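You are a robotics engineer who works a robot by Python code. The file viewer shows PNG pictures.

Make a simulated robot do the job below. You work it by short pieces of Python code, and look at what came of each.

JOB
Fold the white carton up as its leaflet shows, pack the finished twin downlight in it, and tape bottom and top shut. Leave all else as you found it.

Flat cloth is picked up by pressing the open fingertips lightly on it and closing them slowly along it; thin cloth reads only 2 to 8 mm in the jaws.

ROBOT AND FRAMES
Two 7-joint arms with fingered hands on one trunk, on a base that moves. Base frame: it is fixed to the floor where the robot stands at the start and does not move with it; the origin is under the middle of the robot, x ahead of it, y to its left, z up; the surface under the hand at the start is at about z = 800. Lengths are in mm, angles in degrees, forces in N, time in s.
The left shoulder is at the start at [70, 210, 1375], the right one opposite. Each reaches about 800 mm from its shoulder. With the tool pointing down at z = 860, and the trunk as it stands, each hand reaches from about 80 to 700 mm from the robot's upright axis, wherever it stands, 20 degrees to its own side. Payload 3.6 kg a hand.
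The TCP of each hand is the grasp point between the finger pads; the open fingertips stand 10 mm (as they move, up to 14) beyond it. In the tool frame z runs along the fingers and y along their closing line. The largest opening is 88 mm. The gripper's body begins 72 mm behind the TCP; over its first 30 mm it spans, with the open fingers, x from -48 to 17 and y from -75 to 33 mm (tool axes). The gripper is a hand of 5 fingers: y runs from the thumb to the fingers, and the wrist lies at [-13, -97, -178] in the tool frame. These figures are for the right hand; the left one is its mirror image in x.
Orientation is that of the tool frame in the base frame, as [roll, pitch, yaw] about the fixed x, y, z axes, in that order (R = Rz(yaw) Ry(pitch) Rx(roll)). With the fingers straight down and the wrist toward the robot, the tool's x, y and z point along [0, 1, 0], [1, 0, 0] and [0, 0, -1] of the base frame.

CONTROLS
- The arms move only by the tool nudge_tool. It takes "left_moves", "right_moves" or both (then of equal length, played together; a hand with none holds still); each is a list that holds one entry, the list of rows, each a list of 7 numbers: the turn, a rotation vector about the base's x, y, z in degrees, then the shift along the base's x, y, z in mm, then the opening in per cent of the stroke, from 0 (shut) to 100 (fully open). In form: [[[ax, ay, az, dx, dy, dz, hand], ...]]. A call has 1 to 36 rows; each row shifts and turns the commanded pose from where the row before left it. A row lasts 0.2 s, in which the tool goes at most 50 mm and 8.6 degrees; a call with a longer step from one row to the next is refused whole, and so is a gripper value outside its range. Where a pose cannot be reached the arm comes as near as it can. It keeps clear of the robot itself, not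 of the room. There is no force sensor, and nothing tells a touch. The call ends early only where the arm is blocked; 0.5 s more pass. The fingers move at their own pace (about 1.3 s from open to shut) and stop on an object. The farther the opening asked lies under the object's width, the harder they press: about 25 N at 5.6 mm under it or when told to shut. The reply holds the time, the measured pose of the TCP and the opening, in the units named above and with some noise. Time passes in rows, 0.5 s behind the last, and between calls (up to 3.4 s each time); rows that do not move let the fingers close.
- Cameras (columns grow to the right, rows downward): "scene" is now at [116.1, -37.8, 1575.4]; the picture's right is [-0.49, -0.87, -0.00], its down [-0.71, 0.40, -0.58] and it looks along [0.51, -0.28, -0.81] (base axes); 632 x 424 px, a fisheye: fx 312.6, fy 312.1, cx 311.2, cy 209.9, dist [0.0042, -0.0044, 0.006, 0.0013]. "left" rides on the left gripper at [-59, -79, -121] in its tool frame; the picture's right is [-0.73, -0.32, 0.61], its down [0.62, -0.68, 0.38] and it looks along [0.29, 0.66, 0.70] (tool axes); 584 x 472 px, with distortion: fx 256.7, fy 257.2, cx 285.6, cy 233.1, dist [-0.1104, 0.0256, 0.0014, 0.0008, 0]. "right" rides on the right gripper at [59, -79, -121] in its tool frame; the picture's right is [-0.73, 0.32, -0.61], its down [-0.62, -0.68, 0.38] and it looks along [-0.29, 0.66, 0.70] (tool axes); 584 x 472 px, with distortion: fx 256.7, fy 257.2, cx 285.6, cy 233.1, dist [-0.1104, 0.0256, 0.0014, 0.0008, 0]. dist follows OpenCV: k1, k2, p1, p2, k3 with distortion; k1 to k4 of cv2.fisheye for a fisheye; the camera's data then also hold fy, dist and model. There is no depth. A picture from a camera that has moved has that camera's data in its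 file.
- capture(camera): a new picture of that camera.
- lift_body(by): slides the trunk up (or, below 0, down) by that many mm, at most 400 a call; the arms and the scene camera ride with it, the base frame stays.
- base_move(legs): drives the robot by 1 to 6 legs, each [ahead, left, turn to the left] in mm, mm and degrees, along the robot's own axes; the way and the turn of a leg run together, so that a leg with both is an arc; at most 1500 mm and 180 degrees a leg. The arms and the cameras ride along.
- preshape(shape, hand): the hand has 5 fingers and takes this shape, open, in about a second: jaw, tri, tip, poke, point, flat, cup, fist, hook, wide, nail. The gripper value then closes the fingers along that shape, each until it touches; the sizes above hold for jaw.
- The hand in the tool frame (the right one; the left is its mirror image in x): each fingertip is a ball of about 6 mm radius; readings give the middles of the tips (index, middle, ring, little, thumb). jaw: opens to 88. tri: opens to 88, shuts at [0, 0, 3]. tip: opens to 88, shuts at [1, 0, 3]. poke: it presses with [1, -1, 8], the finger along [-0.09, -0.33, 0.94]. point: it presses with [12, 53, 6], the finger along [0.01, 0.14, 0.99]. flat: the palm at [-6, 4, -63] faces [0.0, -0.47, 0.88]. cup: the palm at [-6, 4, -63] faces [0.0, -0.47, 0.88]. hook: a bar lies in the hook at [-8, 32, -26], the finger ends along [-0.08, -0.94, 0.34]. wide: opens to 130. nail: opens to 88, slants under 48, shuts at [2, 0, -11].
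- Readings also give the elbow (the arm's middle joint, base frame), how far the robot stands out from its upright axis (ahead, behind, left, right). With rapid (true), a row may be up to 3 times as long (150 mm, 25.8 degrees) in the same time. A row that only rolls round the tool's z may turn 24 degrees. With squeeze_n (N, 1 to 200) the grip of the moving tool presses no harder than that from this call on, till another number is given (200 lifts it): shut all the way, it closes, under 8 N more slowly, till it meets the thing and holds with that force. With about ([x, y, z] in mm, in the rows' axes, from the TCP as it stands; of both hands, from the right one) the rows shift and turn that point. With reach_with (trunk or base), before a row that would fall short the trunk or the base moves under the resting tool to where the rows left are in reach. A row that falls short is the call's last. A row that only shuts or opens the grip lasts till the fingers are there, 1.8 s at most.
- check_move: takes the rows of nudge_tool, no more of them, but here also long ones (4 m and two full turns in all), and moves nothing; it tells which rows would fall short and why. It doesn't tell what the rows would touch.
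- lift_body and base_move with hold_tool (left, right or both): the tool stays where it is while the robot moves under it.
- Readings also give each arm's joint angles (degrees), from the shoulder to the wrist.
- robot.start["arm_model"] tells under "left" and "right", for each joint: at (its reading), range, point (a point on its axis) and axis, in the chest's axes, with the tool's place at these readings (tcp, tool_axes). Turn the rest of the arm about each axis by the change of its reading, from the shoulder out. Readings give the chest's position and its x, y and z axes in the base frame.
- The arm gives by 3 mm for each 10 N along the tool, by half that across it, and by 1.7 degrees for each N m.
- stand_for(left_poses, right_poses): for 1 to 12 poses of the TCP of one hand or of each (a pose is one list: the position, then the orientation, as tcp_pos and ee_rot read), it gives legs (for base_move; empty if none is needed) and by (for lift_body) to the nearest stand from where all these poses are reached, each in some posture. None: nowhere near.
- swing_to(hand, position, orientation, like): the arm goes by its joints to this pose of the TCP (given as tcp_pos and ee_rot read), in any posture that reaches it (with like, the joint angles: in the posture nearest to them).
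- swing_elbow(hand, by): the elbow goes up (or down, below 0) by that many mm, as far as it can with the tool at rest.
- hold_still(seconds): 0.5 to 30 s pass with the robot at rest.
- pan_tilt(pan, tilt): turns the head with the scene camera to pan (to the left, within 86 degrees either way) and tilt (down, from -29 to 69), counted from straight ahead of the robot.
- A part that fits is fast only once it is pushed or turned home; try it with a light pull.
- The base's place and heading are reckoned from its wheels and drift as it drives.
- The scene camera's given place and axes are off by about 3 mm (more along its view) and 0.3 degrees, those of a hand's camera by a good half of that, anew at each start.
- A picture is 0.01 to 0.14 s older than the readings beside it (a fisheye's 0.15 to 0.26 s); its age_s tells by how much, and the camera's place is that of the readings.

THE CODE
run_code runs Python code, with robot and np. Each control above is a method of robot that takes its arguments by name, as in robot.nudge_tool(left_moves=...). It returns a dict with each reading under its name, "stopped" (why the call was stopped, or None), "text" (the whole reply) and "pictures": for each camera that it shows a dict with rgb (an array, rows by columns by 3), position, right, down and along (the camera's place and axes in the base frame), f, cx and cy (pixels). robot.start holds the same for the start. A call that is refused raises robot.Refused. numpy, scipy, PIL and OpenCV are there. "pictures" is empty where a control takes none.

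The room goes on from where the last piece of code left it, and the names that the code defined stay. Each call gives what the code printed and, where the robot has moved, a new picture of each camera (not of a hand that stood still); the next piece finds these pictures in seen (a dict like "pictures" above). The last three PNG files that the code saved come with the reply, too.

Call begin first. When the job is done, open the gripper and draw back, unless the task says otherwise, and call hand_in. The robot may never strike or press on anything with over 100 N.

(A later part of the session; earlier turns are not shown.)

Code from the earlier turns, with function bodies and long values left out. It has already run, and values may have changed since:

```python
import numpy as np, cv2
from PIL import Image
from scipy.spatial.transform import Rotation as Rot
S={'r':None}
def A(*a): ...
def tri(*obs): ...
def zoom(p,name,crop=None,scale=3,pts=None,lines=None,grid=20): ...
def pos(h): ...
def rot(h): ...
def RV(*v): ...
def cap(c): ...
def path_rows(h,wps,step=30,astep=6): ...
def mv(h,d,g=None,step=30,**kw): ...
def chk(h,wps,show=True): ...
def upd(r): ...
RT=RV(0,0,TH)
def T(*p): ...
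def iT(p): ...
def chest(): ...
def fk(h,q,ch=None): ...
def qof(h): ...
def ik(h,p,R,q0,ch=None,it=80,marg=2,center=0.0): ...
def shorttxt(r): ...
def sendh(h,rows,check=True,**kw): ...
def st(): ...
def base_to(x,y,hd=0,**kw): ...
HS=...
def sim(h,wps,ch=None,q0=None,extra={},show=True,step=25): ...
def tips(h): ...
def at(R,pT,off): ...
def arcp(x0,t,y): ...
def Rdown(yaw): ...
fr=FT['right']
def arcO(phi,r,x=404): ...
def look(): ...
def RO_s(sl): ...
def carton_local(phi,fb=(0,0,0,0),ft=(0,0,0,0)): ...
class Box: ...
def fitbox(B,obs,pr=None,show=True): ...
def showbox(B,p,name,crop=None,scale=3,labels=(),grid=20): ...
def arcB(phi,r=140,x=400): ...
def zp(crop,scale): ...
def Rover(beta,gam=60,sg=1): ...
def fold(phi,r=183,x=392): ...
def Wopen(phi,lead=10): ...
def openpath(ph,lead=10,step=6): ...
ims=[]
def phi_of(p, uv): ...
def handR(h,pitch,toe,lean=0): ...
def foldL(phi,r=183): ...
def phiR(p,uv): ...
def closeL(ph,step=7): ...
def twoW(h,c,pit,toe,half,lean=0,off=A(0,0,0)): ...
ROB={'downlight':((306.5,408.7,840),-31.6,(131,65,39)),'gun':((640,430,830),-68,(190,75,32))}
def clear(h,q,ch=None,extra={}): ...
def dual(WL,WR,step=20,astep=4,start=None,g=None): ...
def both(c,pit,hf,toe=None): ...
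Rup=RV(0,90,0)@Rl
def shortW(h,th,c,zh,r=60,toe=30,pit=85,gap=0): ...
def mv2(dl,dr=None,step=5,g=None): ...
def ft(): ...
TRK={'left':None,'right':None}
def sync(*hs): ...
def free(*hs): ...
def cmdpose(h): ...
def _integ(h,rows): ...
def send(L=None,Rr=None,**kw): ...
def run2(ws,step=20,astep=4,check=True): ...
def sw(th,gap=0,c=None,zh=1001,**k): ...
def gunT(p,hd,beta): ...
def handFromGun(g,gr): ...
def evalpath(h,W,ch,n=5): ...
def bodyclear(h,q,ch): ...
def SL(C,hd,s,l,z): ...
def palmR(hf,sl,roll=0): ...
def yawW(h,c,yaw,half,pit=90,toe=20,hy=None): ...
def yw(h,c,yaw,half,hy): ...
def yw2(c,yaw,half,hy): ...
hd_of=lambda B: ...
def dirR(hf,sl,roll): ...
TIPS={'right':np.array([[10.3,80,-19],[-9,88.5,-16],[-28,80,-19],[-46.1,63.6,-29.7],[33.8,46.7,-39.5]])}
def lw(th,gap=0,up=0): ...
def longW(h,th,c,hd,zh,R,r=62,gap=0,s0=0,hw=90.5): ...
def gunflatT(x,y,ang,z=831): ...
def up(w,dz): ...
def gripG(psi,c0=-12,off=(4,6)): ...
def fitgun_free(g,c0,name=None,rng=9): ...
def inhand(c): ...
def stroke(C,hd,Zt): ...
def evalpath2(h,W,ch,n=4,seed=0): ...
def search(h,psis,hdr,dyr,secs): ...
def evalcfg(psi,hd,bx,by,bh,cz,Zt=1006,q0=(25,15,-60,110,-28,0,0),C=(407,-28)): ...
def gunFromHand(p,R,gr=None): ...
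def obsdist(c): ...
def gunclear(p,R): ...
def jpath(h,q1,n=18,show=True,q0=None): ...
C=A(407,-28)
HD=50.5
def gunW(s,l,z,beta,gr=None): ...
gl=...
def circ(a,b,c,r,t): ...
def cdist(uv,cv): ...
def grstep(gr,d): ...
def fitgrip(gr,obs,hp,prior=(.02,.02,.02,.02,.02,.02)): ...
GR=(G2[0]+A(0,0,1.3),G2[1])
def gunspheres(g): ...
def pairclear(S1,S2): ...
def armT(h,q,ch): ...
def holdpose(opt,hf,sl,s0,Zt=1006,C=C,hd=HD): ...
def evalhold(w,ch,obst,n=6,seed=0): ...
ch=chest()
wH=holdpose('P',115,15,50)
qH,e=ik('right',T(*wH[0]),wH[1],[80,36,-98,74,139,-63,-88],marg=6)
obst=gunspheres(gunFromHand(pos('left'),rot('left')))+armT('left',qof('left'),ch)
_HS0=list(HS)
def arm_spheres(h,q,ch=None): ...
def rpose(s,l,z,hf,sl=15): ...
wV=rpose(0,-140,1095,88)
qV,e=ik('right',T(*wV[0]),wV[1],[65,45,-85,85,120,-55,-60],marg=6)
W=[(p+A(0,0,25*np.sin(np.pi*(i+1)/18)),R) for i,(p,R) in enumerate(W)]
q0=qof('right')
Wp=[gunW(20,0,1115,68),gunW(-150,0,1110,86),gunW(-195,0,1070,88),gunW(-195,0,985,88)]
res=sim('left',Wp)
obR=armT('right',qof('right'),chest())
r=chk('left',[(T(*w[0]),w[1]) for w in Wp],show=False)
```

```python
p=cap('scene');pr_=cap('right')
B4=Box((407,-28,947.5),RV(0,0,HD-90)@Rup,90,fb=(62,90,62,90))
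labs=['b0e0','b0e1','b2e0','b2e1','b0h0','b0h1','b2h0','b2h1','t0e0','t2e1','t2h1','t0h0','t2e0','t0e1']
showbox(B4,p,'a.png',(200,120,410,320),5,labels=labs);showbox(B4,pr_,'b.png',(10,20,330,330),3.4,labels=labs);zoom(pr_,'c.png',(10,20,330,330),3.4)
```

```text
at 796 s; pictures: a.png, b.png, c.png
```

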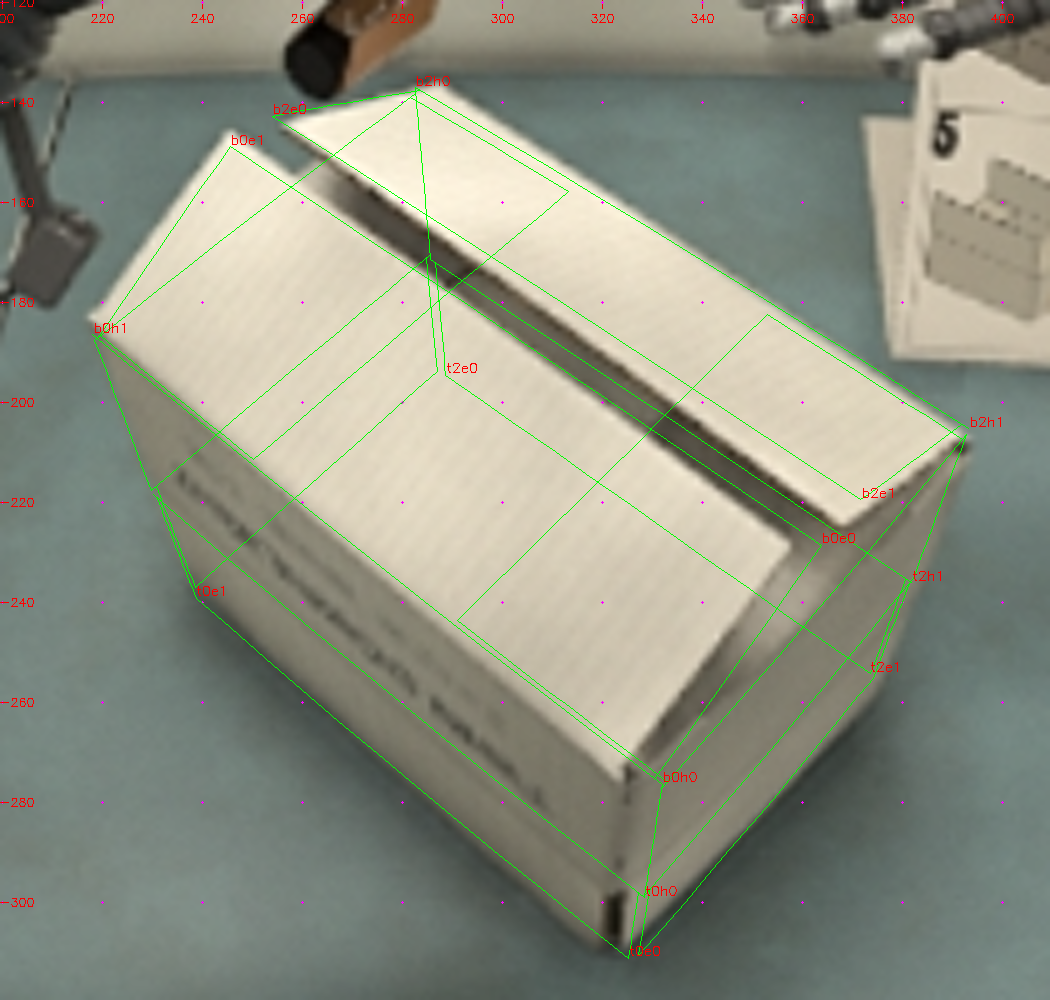

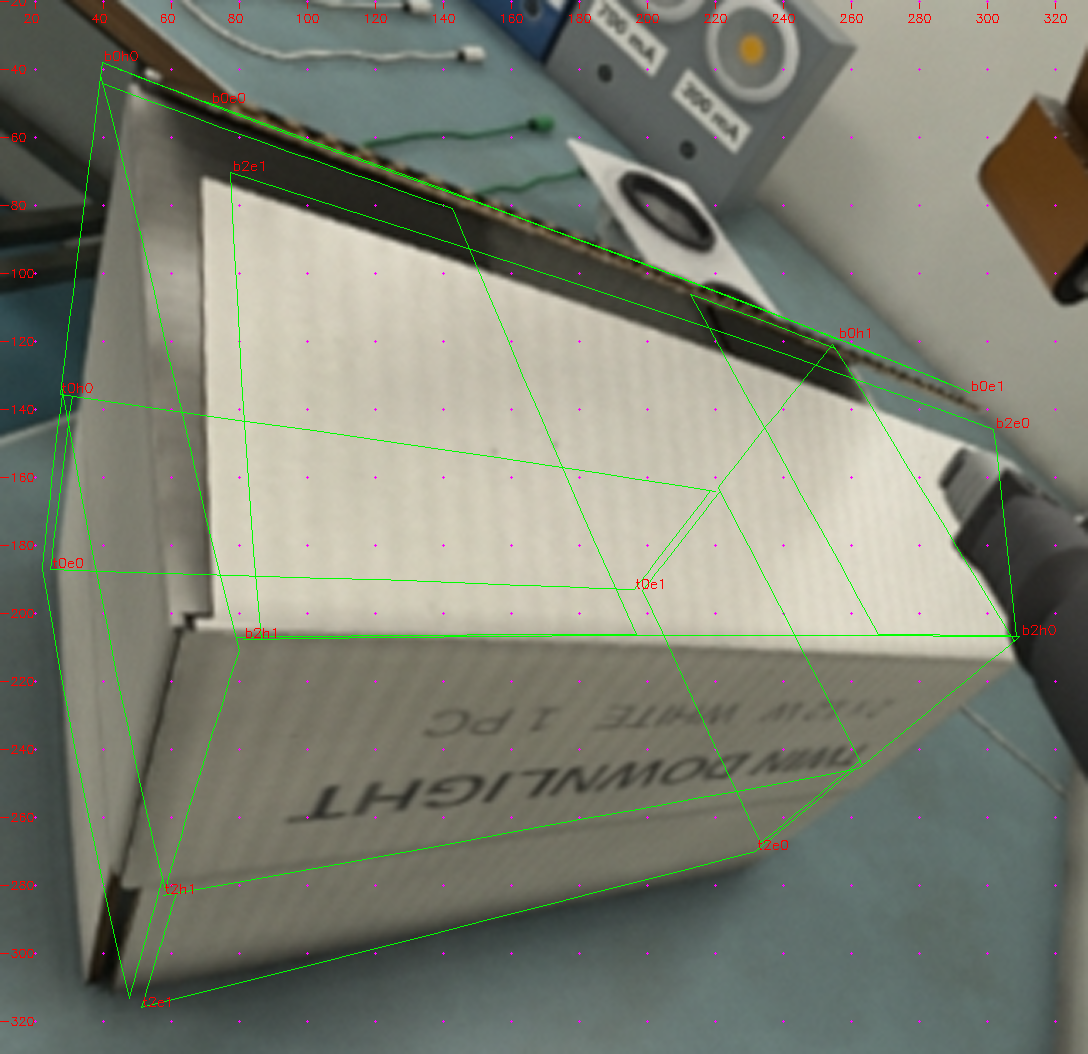

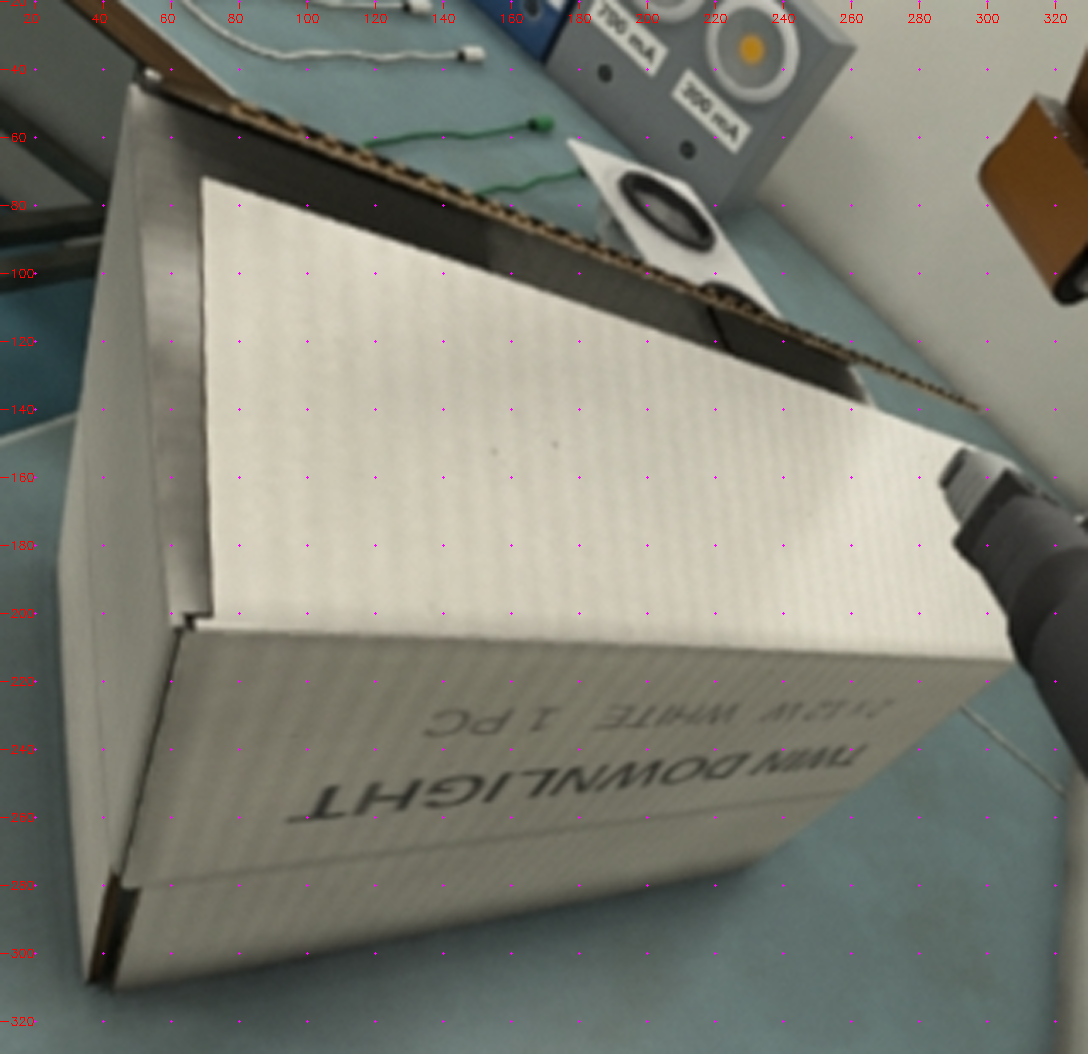

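```python
CL,CW,CHL,CHS,CF=283.,184.,115.,108.,90.5
ORr={'b2h1':(64,204),'b2e1':(69.5,72),'b0e0':(78,51),'b0e1':(298,140),'b2h0':(308,214),'t2e1':(44,311),'t2h1':(45,280),'t2e0':(231,275),'b3h1':(49,45),'t3e0':(35,309)}
OH={'b0h1':(217.5,183),'b0e1':(245.5,145.5),'b2e0':(255,144.5),'b2h0':(287,136),'b2h1':(393.5,208),'b2e1':(367.5,224.5),'b0e0':(357.5,228.5),'b0h0':(324,276),'t0h0':(322,298),'t0e0':(320.5,309),'t0e1':(238,237)}
PR3=[.02]*3+[.5,.5,.02]+[.02]+[.02,1,.02,1]+[.1,1,.1,1]
Br=fitbox(B4,[(pr_,ORr)],PR3);Bh=fitbox(B4,[(p,OH)],PR3);B5=fitbox(B4,[(pr_,ORr),(p,OH)],PR3)
print(hd_of(Br),hd_of(Bh),hd_of(B5))
for k in ORr:
    if k in OH: X,e=tri((pr_,ORr[k]),(p,OH[k]));print(k,iT(X).round(1),e.round(1))
showbox(B5,p,'a.png',(200,120,410,320),5);showbox(B5,pr_,'b.png',(10,20,330,330),3.4)
```

```text
o [407.9 -24.8 941.7] X [0.68 0.73 0.  ] Z [-0.01  0.01 -1.  ] phi 91.8 fb [61. 90. 64. 90.] ft [ 0.  0.  0. -2.] | rms 0.97
o [413.1 -25.7 941.6] X [ 0.67  0.74 -0.01] Z [ 0.   -0.01 -1.  ] phi 91.8 fb [61. 90. 67. 90.] ft [-0.  0.  0.  0.] | rms 0.6
o [408.5 -25.6 943.2] X [ 0.67  0.74 -0.  ] Z [-0.01  0.01 -1.  ] phi 92.0 fb [62. 90. 65. 90.] ft [ 3. -0.  1. -1.] | rms 1.24
47.239790384480415 47.918004008824944 47.598200004803395
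b2h1 [ 380.8 -195.3 1002.4] [2.3 2.3]
b2e1 [ 322.1 -135.8 1038.8] [1.6 1.6]
b0e0 [ 310.9 -118.  1044.6] [1.5 1.5]
b0e1 [ 495.5   86.6 1044.5] [1. 1.]
b2h0 [570.8  13.  999.9] [2. 2.]
at 796 s; pictures: a.png, b.png
```

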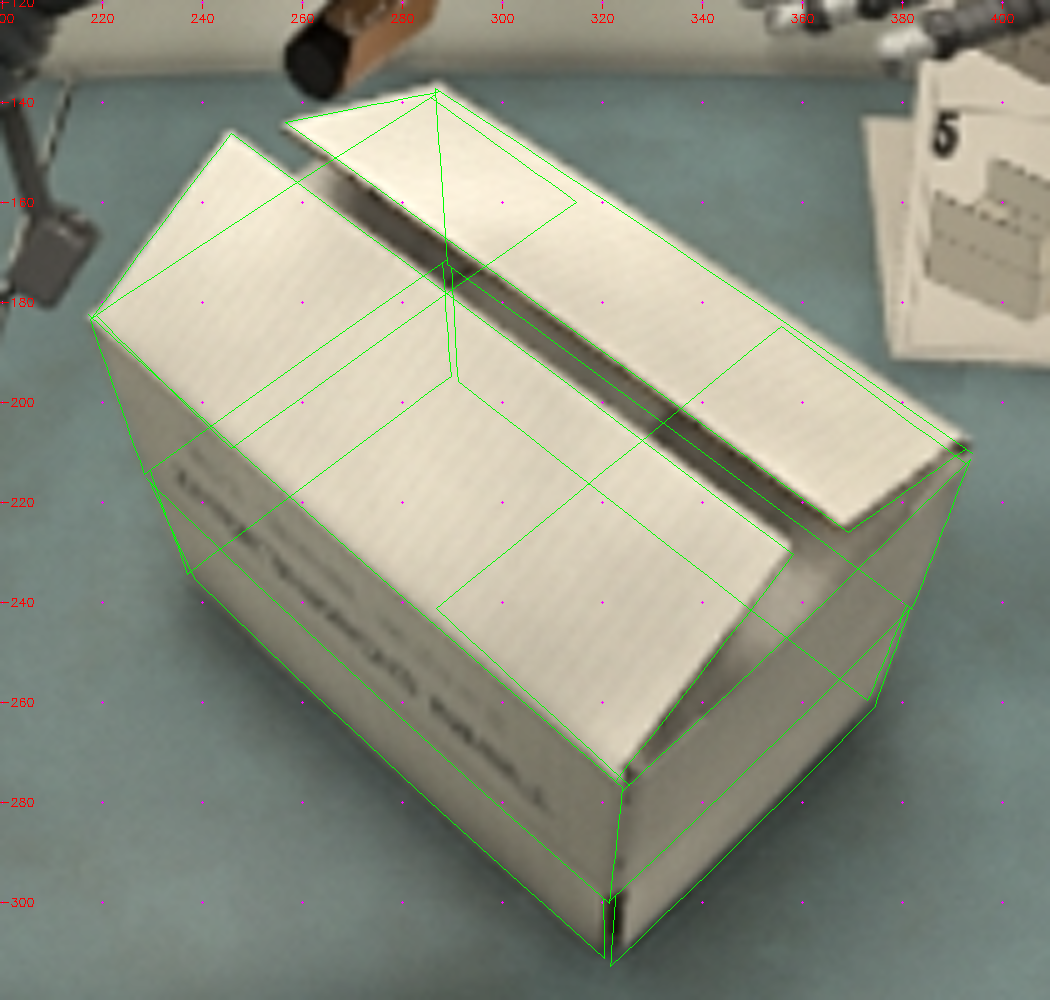

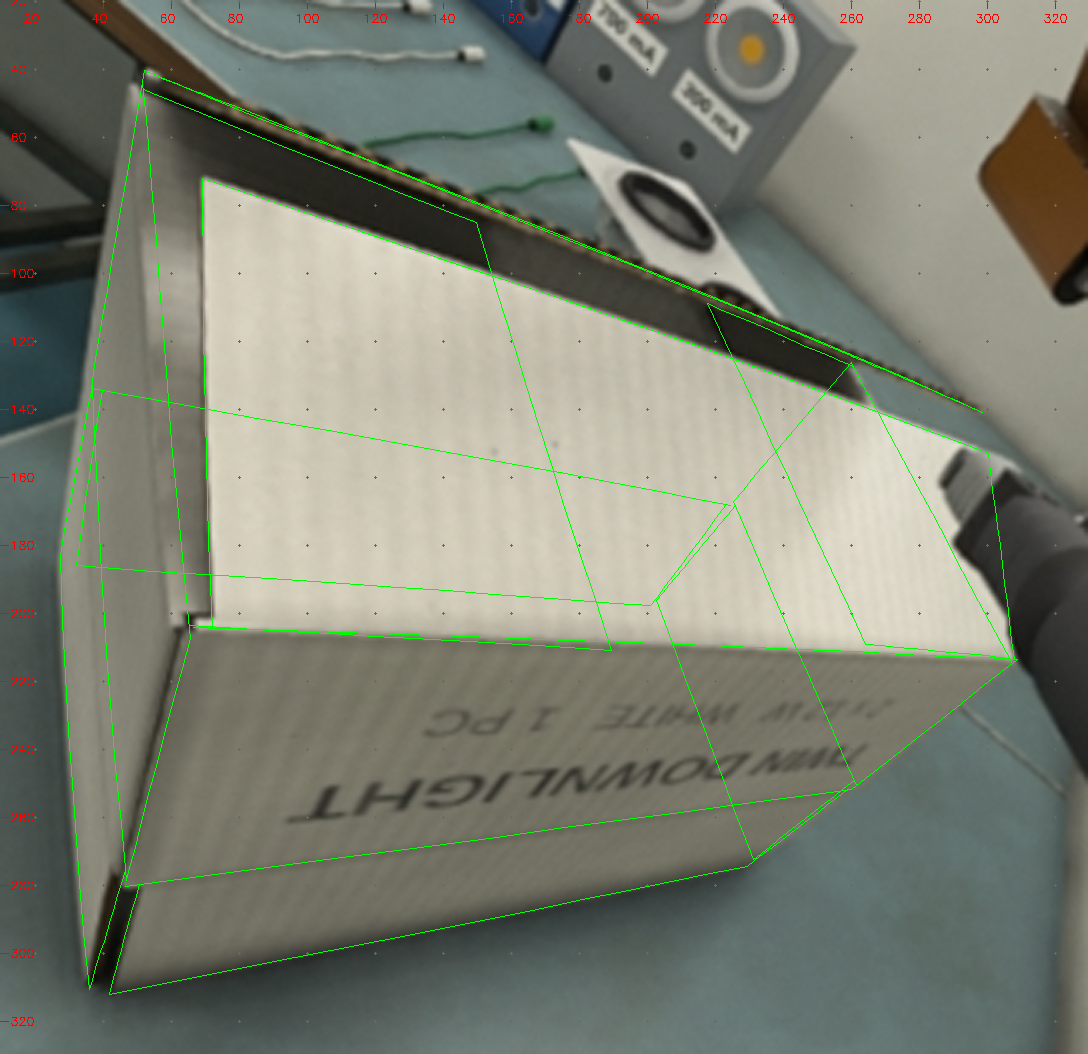

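```python
C=A(408,-25);HD=47.4;ROB['carton']=((408,-25,925),HD,(143,93,125))
def gunW(s,l,z,beta,dh=0): return handFromGun(gunT(SL(C,HD,s,l,z),HD+dh,beta),GR)
def gnow():
    o,Rg=gunFromHand(pos('left'),rot('left'));a=np.radians(HD);d=o[:2]-C
    return dict(s=round(d@A(np.cos(a),np.sin(a)),1),l=round(d@A(-np.sin(a),np.cos(a)),1),z=round(o[2],1),beta=round(np.degrees(np.arctan2(Rg[2,0],Rg[:2,0]@A(np.cos(a),np.sin(a)))),1),open=S['r']['left_opening'])
def gmove(W,step=12,astep=3):
    Wp=[gunW(*w) for w in W];sendh('left',path_rows('left',[(T(*w[0]),w[1]) for w in Wp],step=step,astep=astep));print({k:float(v) for k,v in gnow().items()},np.round(qof('left')).astype(int))
sync('left')
gmove([(20,0,1115,68),(-150,0,1105,86)],15);gmove([(-190,0,1070,88),(-190,0,985,88,-1.2)],12)
p=cap('scene');gb=cap('left');pr_=cap('right')
zoom(gb,'b.png',None,1.7,lines=gl()+B5.lines())
```

```text
{'s': -150.5, 'l': 0.6, 'z': 1105.6, 'beta': 86.4, 'open': 97.3} [ 51  25 -76 137 -12 -15  -7]
{'s': -191.0, 'l': -0.8, 'z': 985.2, 'beta': 87.9, 'open': 97.3} [ 28  22 -80 125 -27   0 -17]
Traceback (most recent call last):
  File "code184", line 11, in <module>
    zoom(gb,'b.png',None,1.7,lines=gl()+B5.lines())
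    ~~~~^^^^^^^^^^^^^^^^^^^^^^^^^^^^^^^^^^^^^^^^^^^
cv2.error: OpenCV(4.12.0) :-1: error: (-5:Bad argument) in function 'line'
> Overload resolution failed:
>  - Can't parse 'pt1'. Sequence item with index 0 has a wrong type
>  - Can't parse 'pt1'. Sequence item with index 0 has a wrong type
at 803 s; pictures: scene, left
```

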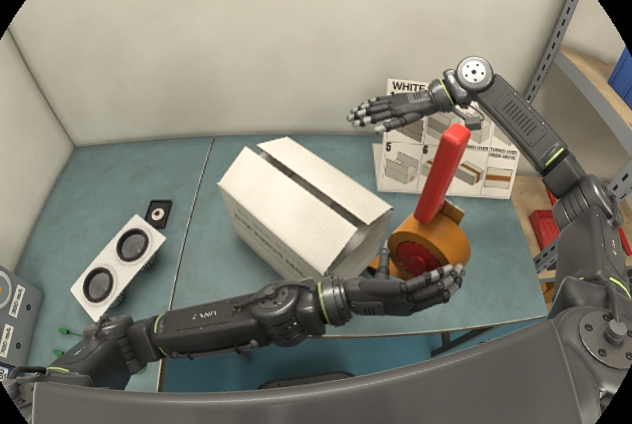

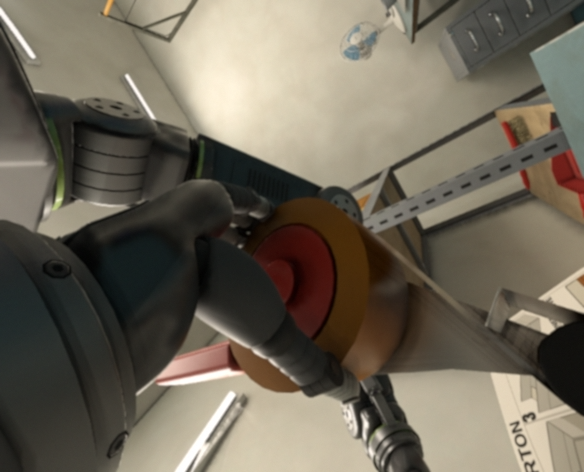

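```python
def vlines(p,L):
    o=np.array(p['position']);al=np.array(p['along']);out=[]
    for a,b in L:
        P=np.linspace(a,b,9);d=(P-o);ok=(d@al)/np.linalg.norm(d,axis=1)>0.55
        out+=[(P[i],P[i+1]) for i in range(8) if ok[i] and ok[i+1]]
    return out
zoom(p,'a.png',(340,150,500,320),6,pts=[T(*t) for t in tips('left')])
zoom(gb,'b.png',None,1.7,lines=vlines(gb,gl()+B5.lines()));zoom(pr_,'c.png',None,1.7,lines=vlines(pr_,gl()))
print(S['r']['left_fingertips'])
```

```text
[[-5.5, 54.1, -1.5], [8.1, 54.0, 2.0], [22.0, 51.9, 0.2], [35.3, 46.5, -15.0], [-3.1, -60.3, -2.7]]
at 803 s; pictures: a.png, b.png, c.png
```

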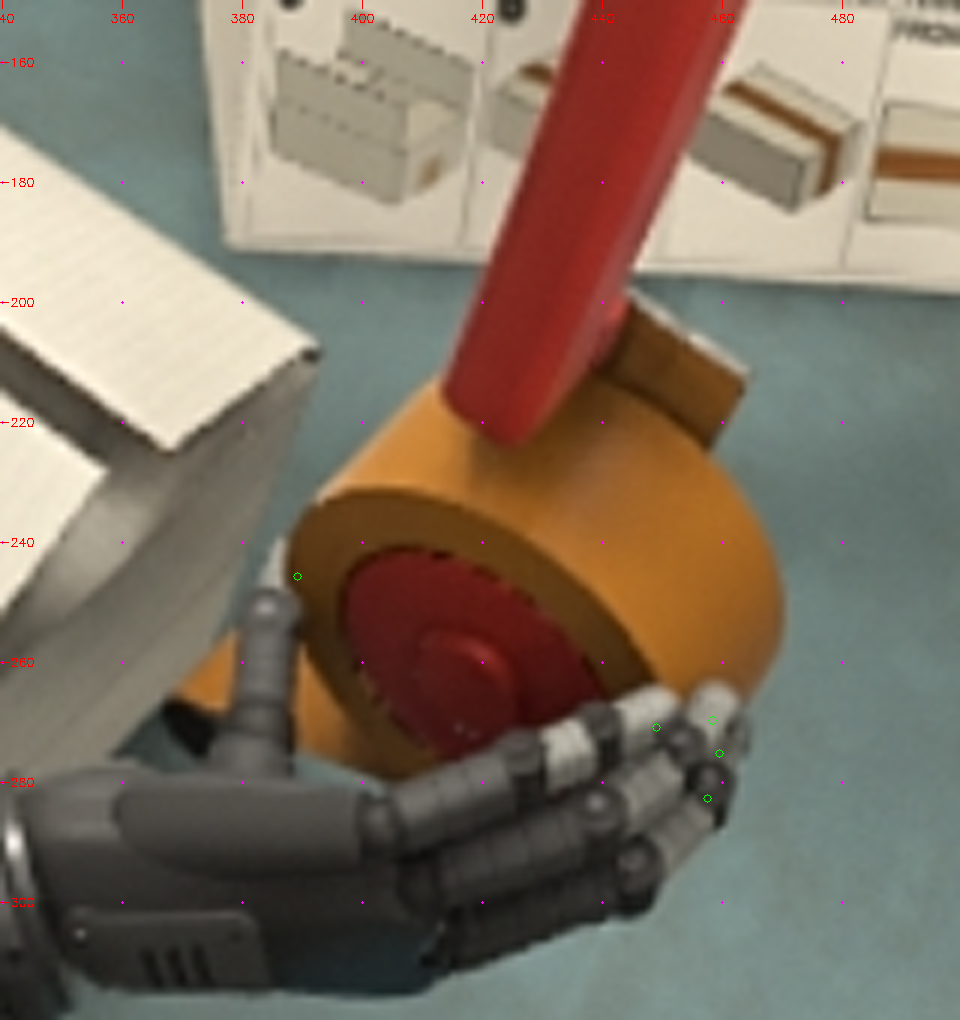

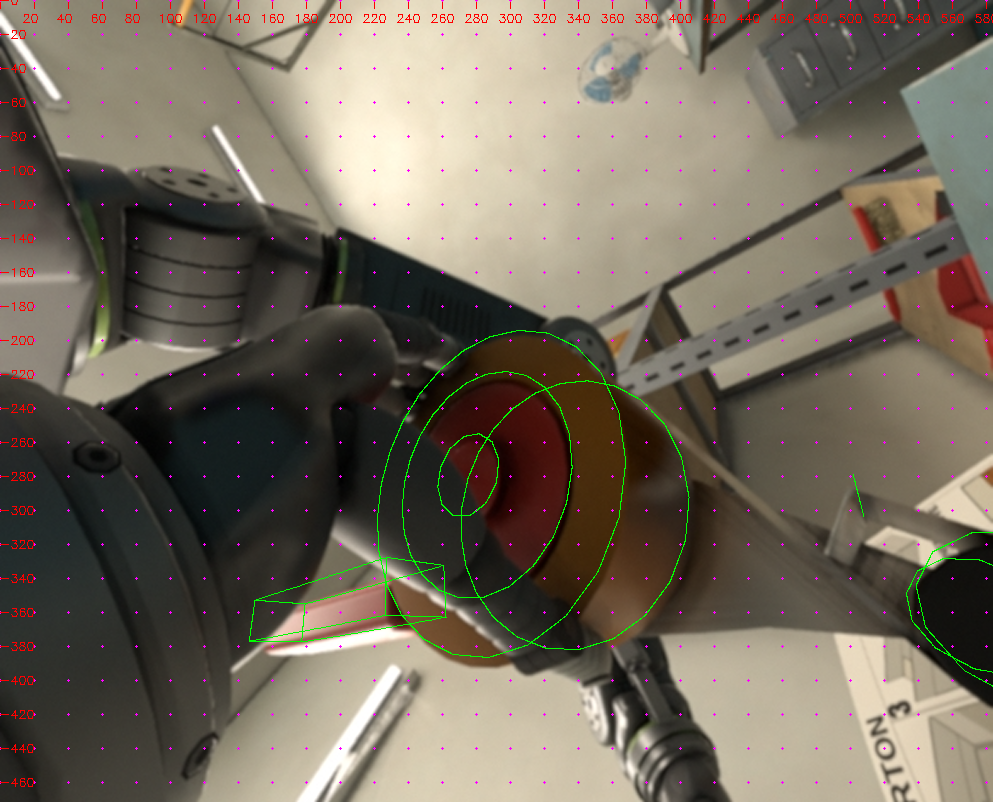

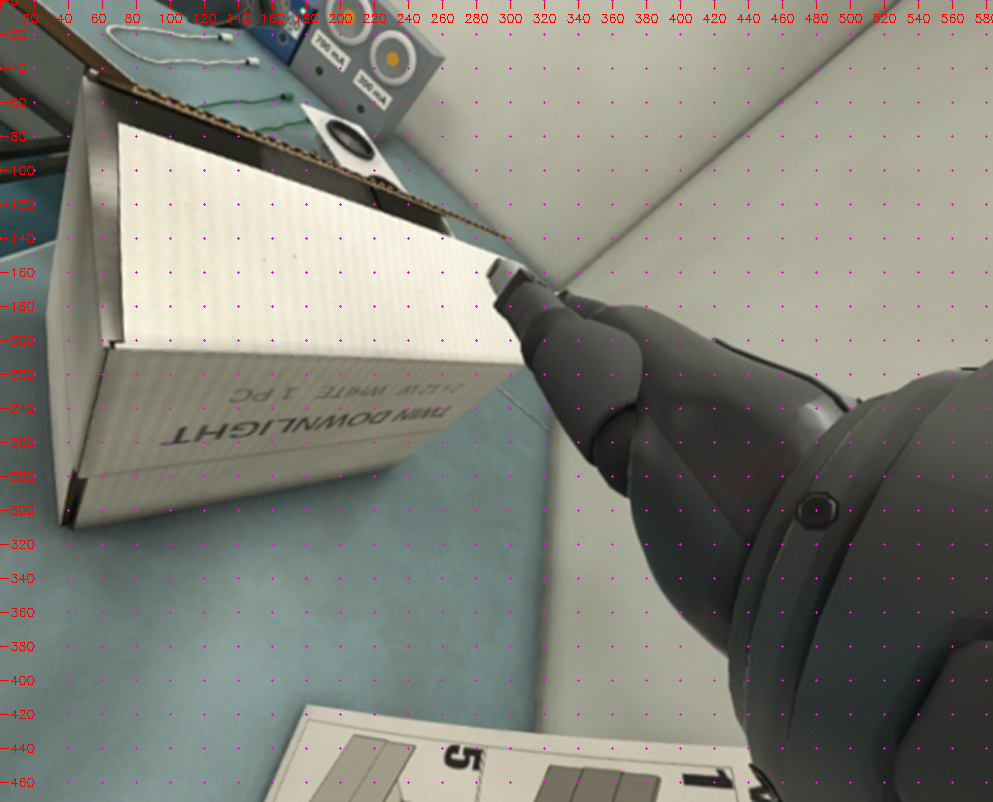

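```python
def rmove(W,step=15,astep=4):
    Wp=[rpose(*w) for w in W];sendh('right',path_rows('right',[(T(*w[0]),w[1]) for w in Wp],step=step,astep=astep));rrep()
def toSL(P):
    a=np.radians(HD);P=np.atleast_2d(P);d=P[:,:2]-C;return np.stack([d@A(np.cos(a),np.sin(a)),d@A(-np.sin(a),np.cos(a)),P[:,2]],1).round(1)
def rrep(): print('Rtips',toSL(tips('right')).tolist(),np.round(qof('right')).astype(int),'armclr',round(pairclear(armT('right',qof('right'),chest()),gunspheres(gunFromHand(pos('left'),rot('left')))+armT('left',qof('left'),chest()))))
sync('right')
rmove([(55,16,1075,110,11)],20)
rmove([(55,16,1025,110,11)],6)
rmove([(55,16,1010,110,11)],3)
p=cap('scene');pr_=cap('right');zoom(p,'a.png',(200,100,480,320),4)
```

```text
Rtips [[35.1, 15.7, 1076.8], [56.7, 14.0, 1075.2], [69.6, -0.5, 1075.9], [76.8, -28.1, 1080.5], [-2.6, -6.5, 1085.3]] [ 66  37 -66  82 118 -71 -68] armclr 46
Rtips [[34.4, 16.6, 1027.0], [57.3, 16.3, 1026.6], [70.3, 2.5, 1030.2], [76.3, -26.7, 1032.2], [-3.2, -5.3, 1036.7]] [ 60  36 -66  78 117 -69 -74] armclr 35
Rtips [[35.4, 17.2, 1015.1], [56.0, 17.3, 1013.5], [69.5, 3.1, 1015.7], [75.9, -25.6, 1019.3], [-2.4, -4.6, 1022.9]] [ 59  35 -66  76 117 -69 -76] armclr 31
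at 809 s; pictures: scene, right, a.png
```

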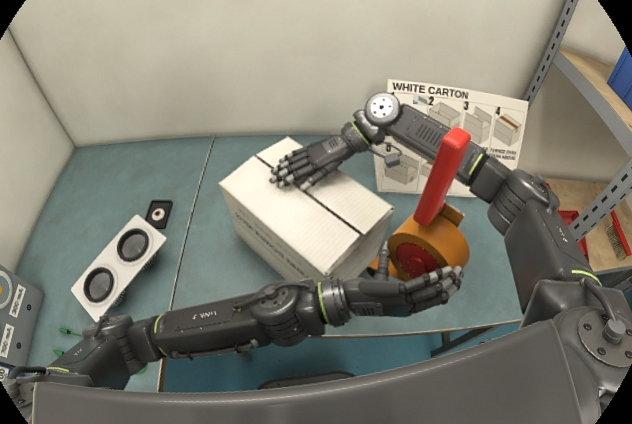

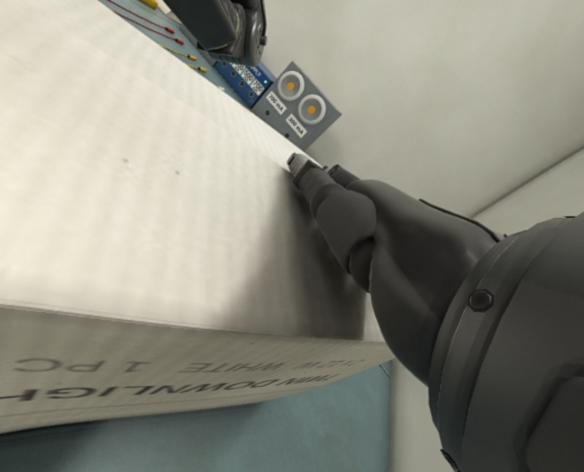

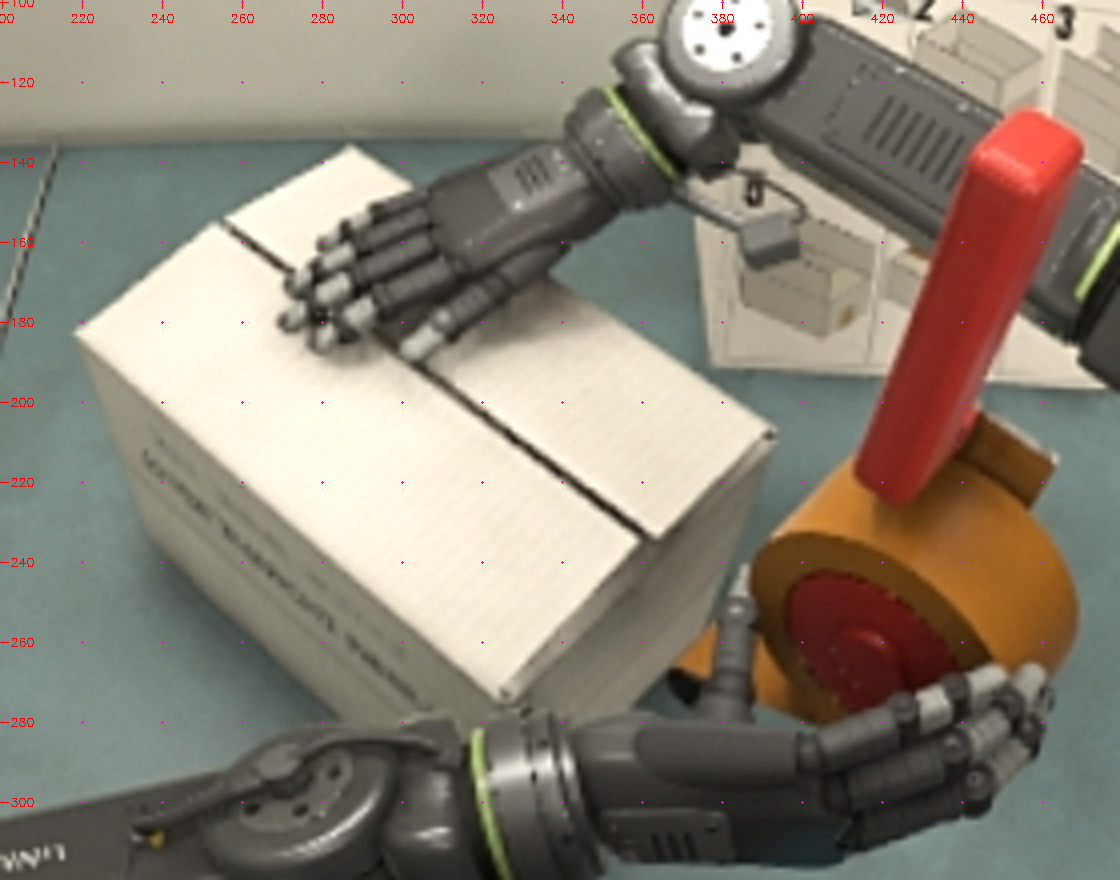

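```python
for z in(1007,1004,1001,998):
    rmove([(55,15,z,110,9)],2)
p=cap('scene');pr_=cap('right');zoom(p,'a.png',(200,100,480,320),4);print(iT(pos('right'))-iT(TRK['right'][0]),Rot.from_matrix(rot('right')@TRK['right'][1].T).as_rotvec(degrees=True))
```

```text
Rtips [[36.2, 16.1, 1011.2], [56.9, 16.3, 1010.0], [69.4, 0.8, 1011.3], [76.8, -25.9, 1015.9], [-2.3, -5.1, 1018.4]] [ 58  34 -65  75 118 -69 -79] armclr 28
Rtips [[36.2, 14.8, 1008.2], [57.1, 15.3, 1008.1], [70.3, -1.0, 1008.5], [76.7, -27.4, 1012.8], [-2.4, -6.4, 1015.3]] [ 58  35 -67  74 119 -68 -80] armclr 29
Rtips [[34.9, 15.7, 1008.4], [55.4, 15.1, 1008.6], [68.2, -1.4, 1007.9], [75.7, -26.7, 1013.5], [-3.4, -6.1, 1016.0]] [ 58  34 -67  74 120 -68 -80] armclr 29
Rtips [[34.3, 16.2, 1010.7], [56.9, 17.9, 1007.6], [70.1, 1.8, 1007.7], [75.3, -25.9, 1011.2], [-3.7, -5.0, 1013.3]] [ 57  34 -66  73 120 -68 -81] armclr 27
[-1.12  1.16  5.96] [ 1.4  -0.14  0.1 ]
at 813 s; pictures: scene, right, a.png
```

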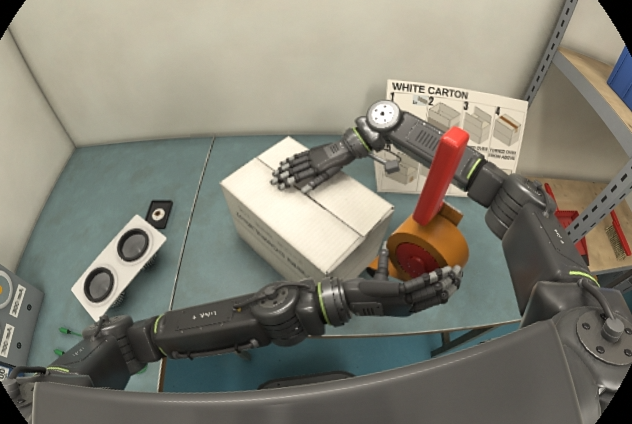

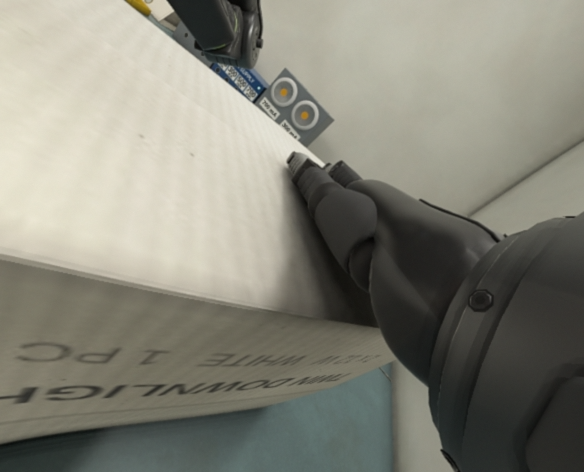

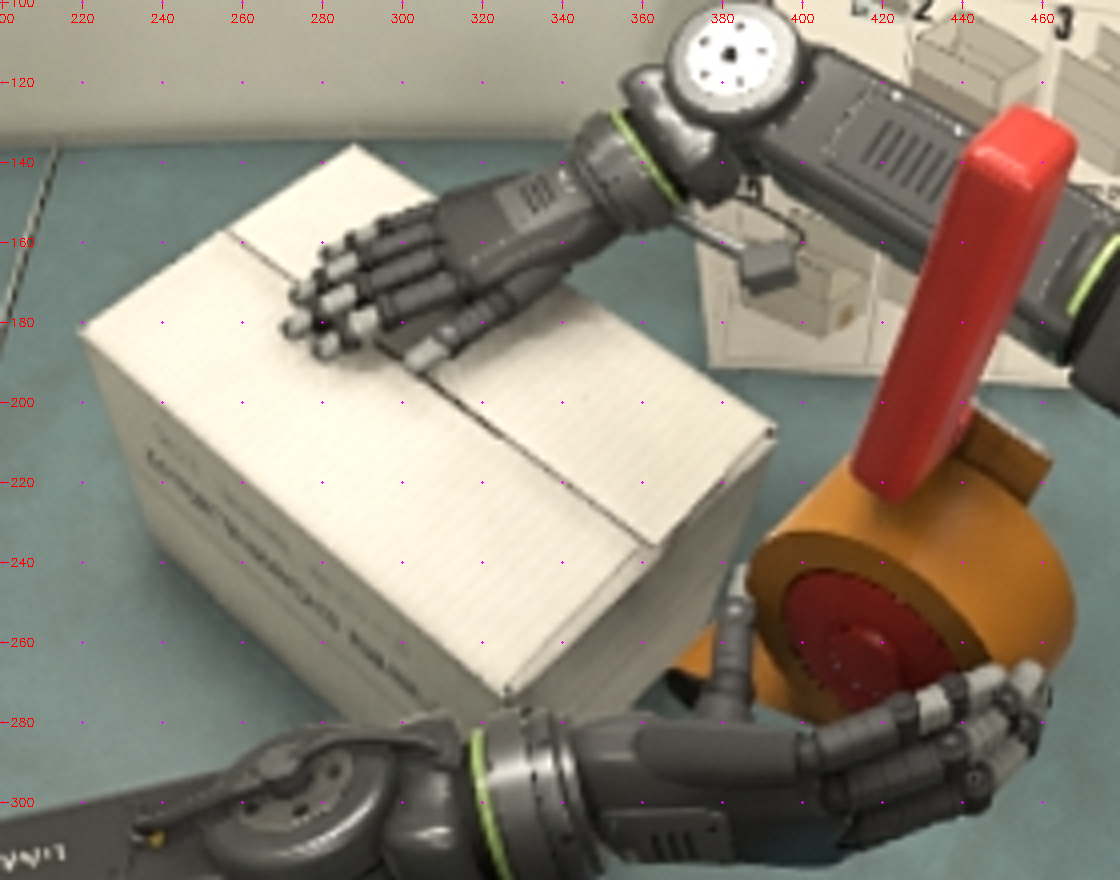

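```python
upd(robot.swing_elbow(hand='right',by=45));rrep()
gmove([(-175,0,947,88,-1.2)],8);rrep()
p=cap('scene');gb=cap('left')
zoom(p,'a.png',(300,190,480,320),6,lines=gl()+Box(B5.o,B5.R,B5.phi,(90,90,90,90)).lines());zoom(p,'b.png',(300,190,480,320),6)
```

```text
Rtips [[35.0, 17.2, 1007.7], [56.9, 17.3, 1008.0], [68.4, 1.3, 1007.3], [75.1, -26.1, 1011.1], [-4.4, -5.9, 1013.0]] [ 69  37 -86  74 136 -60 -87] armclr 46
{'s': -175.7, 'l': -0.4, 'z': 947.5, 'beta': 88.2, 'open': 96.8} [ 23  23 -76 118 -28  10 -19]
Rtips [[34.8, 17.3, 1008.1], [56.2, 16.0, 1007.6], [68.3, 1.5, 1007.7], [76.3, -24.9, 1012.0], [-4.6, -5.9, 1013.4]] [ 69  37 -86  74 136 -60 -88] armclr 79
at 817 s; pictures: scene, left, a.png, b.png
```

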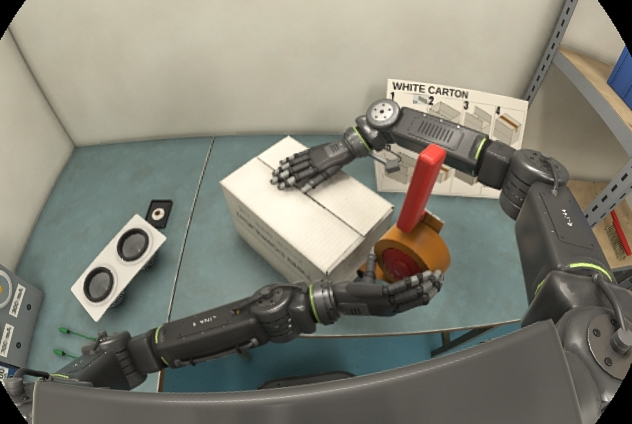

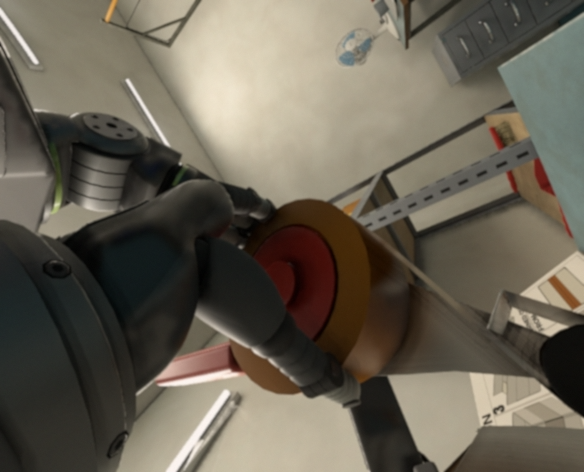

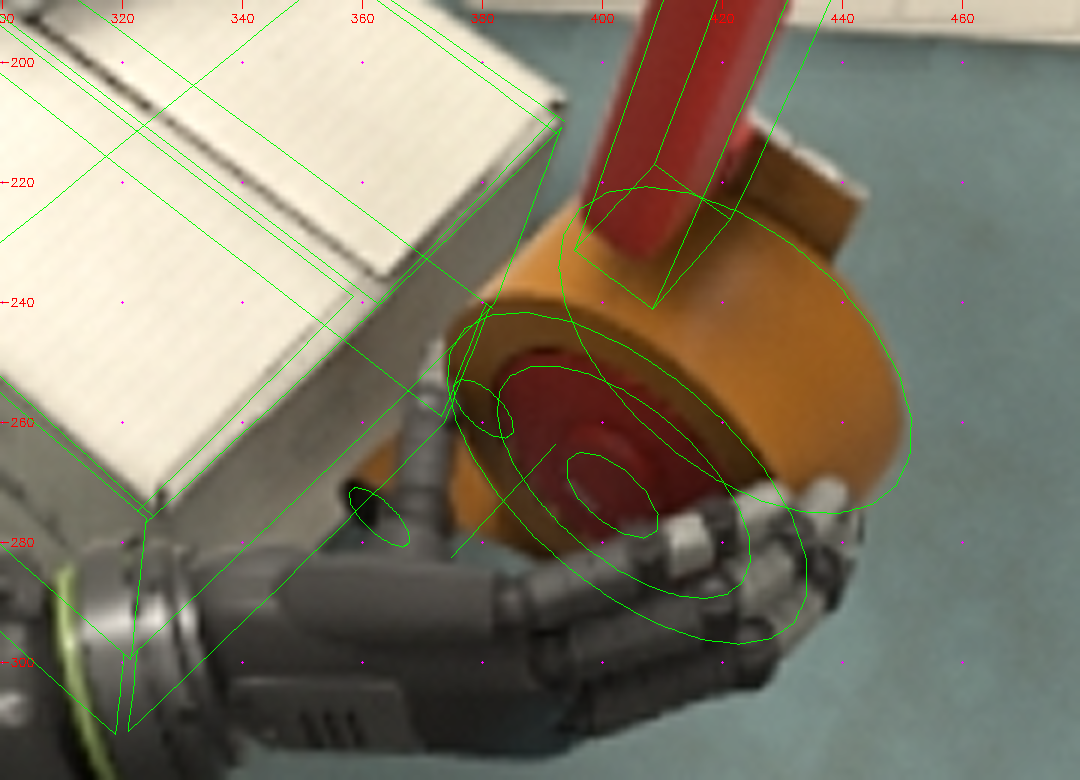

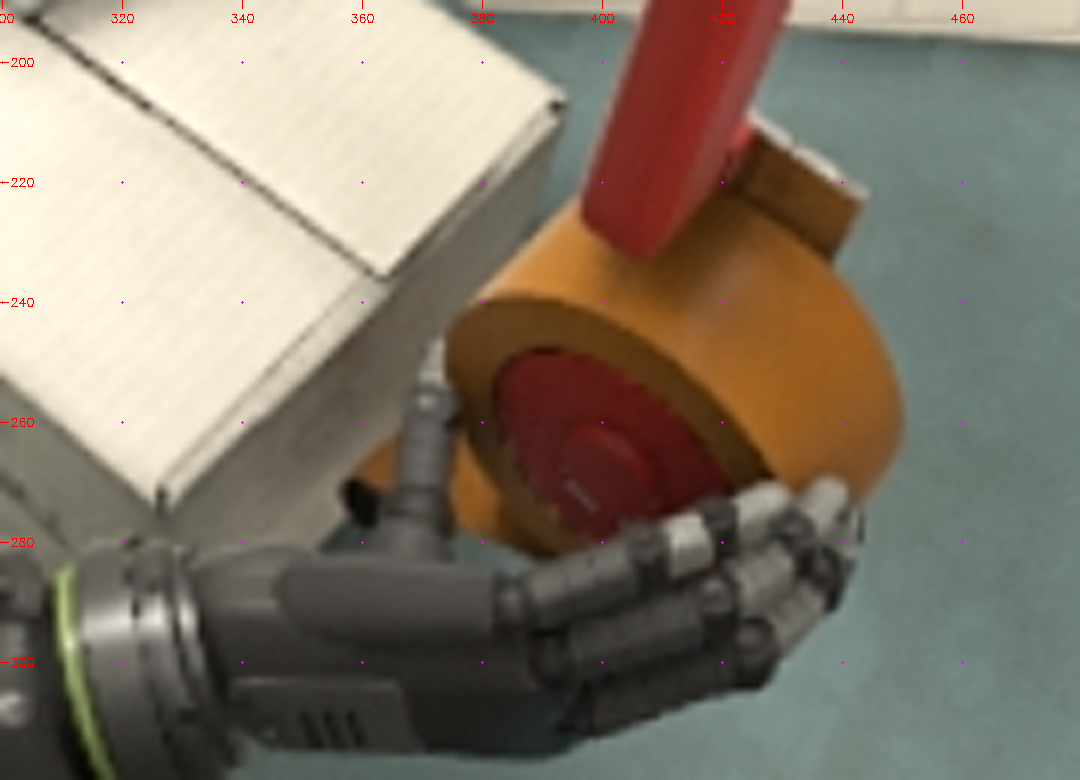

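```python
def gray(p): return cv2.cvtColor(p['rgb'],cv2.COLOR_RGB2GRAY).astype(np.float32)
def track(p,ref,box,sr=14):
    x0,y0,x1,y1=box;f=lambda g:cv2.GaussianBlur(g,(0,0),0.8)
    a=f(gray(ref))[y0:y1,x0:x1];X0,Y0=max(0,x0-sr),max(0,y0-sr);b=f(gray(p))[Y0:y1+sr,X0:x1+sr]
    m=cv2.matchTemplate(b,a,cv2.TM_CCOEFF_NORMED);_,v,_,(i,j)=cv2.minMaxLoc(m);d=[i+X0-x0,j+Y0-y0]
    if 0<i<m.shape[1]-1: d[0]+=0.5*(m[j,i-1]-m[j,i+1])/(m[j,i-1]-2*m[j,i]+m[j,i+1])
    if 0<j<m.shape[0]-1: d[1]+=0.5*(m[j-1,i]-m[j+1,i])/(m[j-1,i]-2*m[j,i]+m[j+1,i])
    return round(float(d[0]),1),round(float(d[1]),1),round(v,2)
REF=gb
def look2(tag=''):
    g=cap('left');ims.append(zoom(g,None,(424,272,584,472),2.2,grid=0))
    cv2.putText(ims[-1],tag,(5,20),0,0.6,(0,255,255),2)
    e=Rot.from_matrix(rot('left')@TRK['left'][1].T).as_rotvec(degrees=True);cg=RT@gunFromHand(pos('left'),rot('left'))[1][:,2]
    print('   roller px',track(g,REF,(525,325,566,392)),'hub',track(g,REF,(290,215,345,300)),'defl about c',round(float(e@cg),2),'dp',toSL(iT(pos('left')))[0]-toSL(iT(TRK['left'][0]))[0]);return g
def sheet(name,n=4):
    rows=[np.hstack((ims[i:i+n]+[np.zeros_like(ims[0])]*n)[:n]) for i in range(0,len(ims),n)];Image.fromarray(np.vstack(rows)).save(name)
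ims=[]
for s in(-163,-159,-156,-153):
    gmove([(s,0,946,88,-1.2)],4);look2(str(s))
sheet('a.png');p=cap('scene');zoom(p,'b.png',(300,190,480,320),6)
```

```text
{'s': -163.3, 'l': -1.1, 'z': 946.7, 'beta': 88.2, 'open': 96.8} [ 24  25 -74 118 -27  11 -18]
   roller px (-0.1, -0.1, 0.98) hub (0.0, 0.0, 1.0) defl about c 0.21 dp [-0.7 -0.9  0.5]
{'s': -159.1, 'l': -0.2, 'z': 947.0, 'beta': 88.2, 'open': 96.9} [ 24  25 -74 118 -27  12 -18]
   roller px (-0.0, -0.2, 0.98) hub (0.0, -0.0, 1.0) defl about c 0.18 dp [-0.4 -0.2  0.8]
{'s': -158.4, 'l': -0.9, 'z': 947.9, 'beta': 87.9, 'open': 97.1} [ 24  25 -74 118 -26  12 -18]
   roller px (0.6, -0.9, 0.96) hub (0.2, -0.4, 0.99) defl about c -0.12 dp [-2.2 -0.9  2. ]
{'s': -156.1, 'l': 0.3, 'z': 946.3, 'beta': 87.5, 'open': 97.2} [ 24  25 -73 118 -26  13 -18]
   roller px (2.4, -7.5, 0.95) hub (0.7, -0.7, 0.99) defl about c -0.52 dp [-2.2  0.3  0.8]
at 821 s; pictures: scene, right, left, a.png, b.png
```

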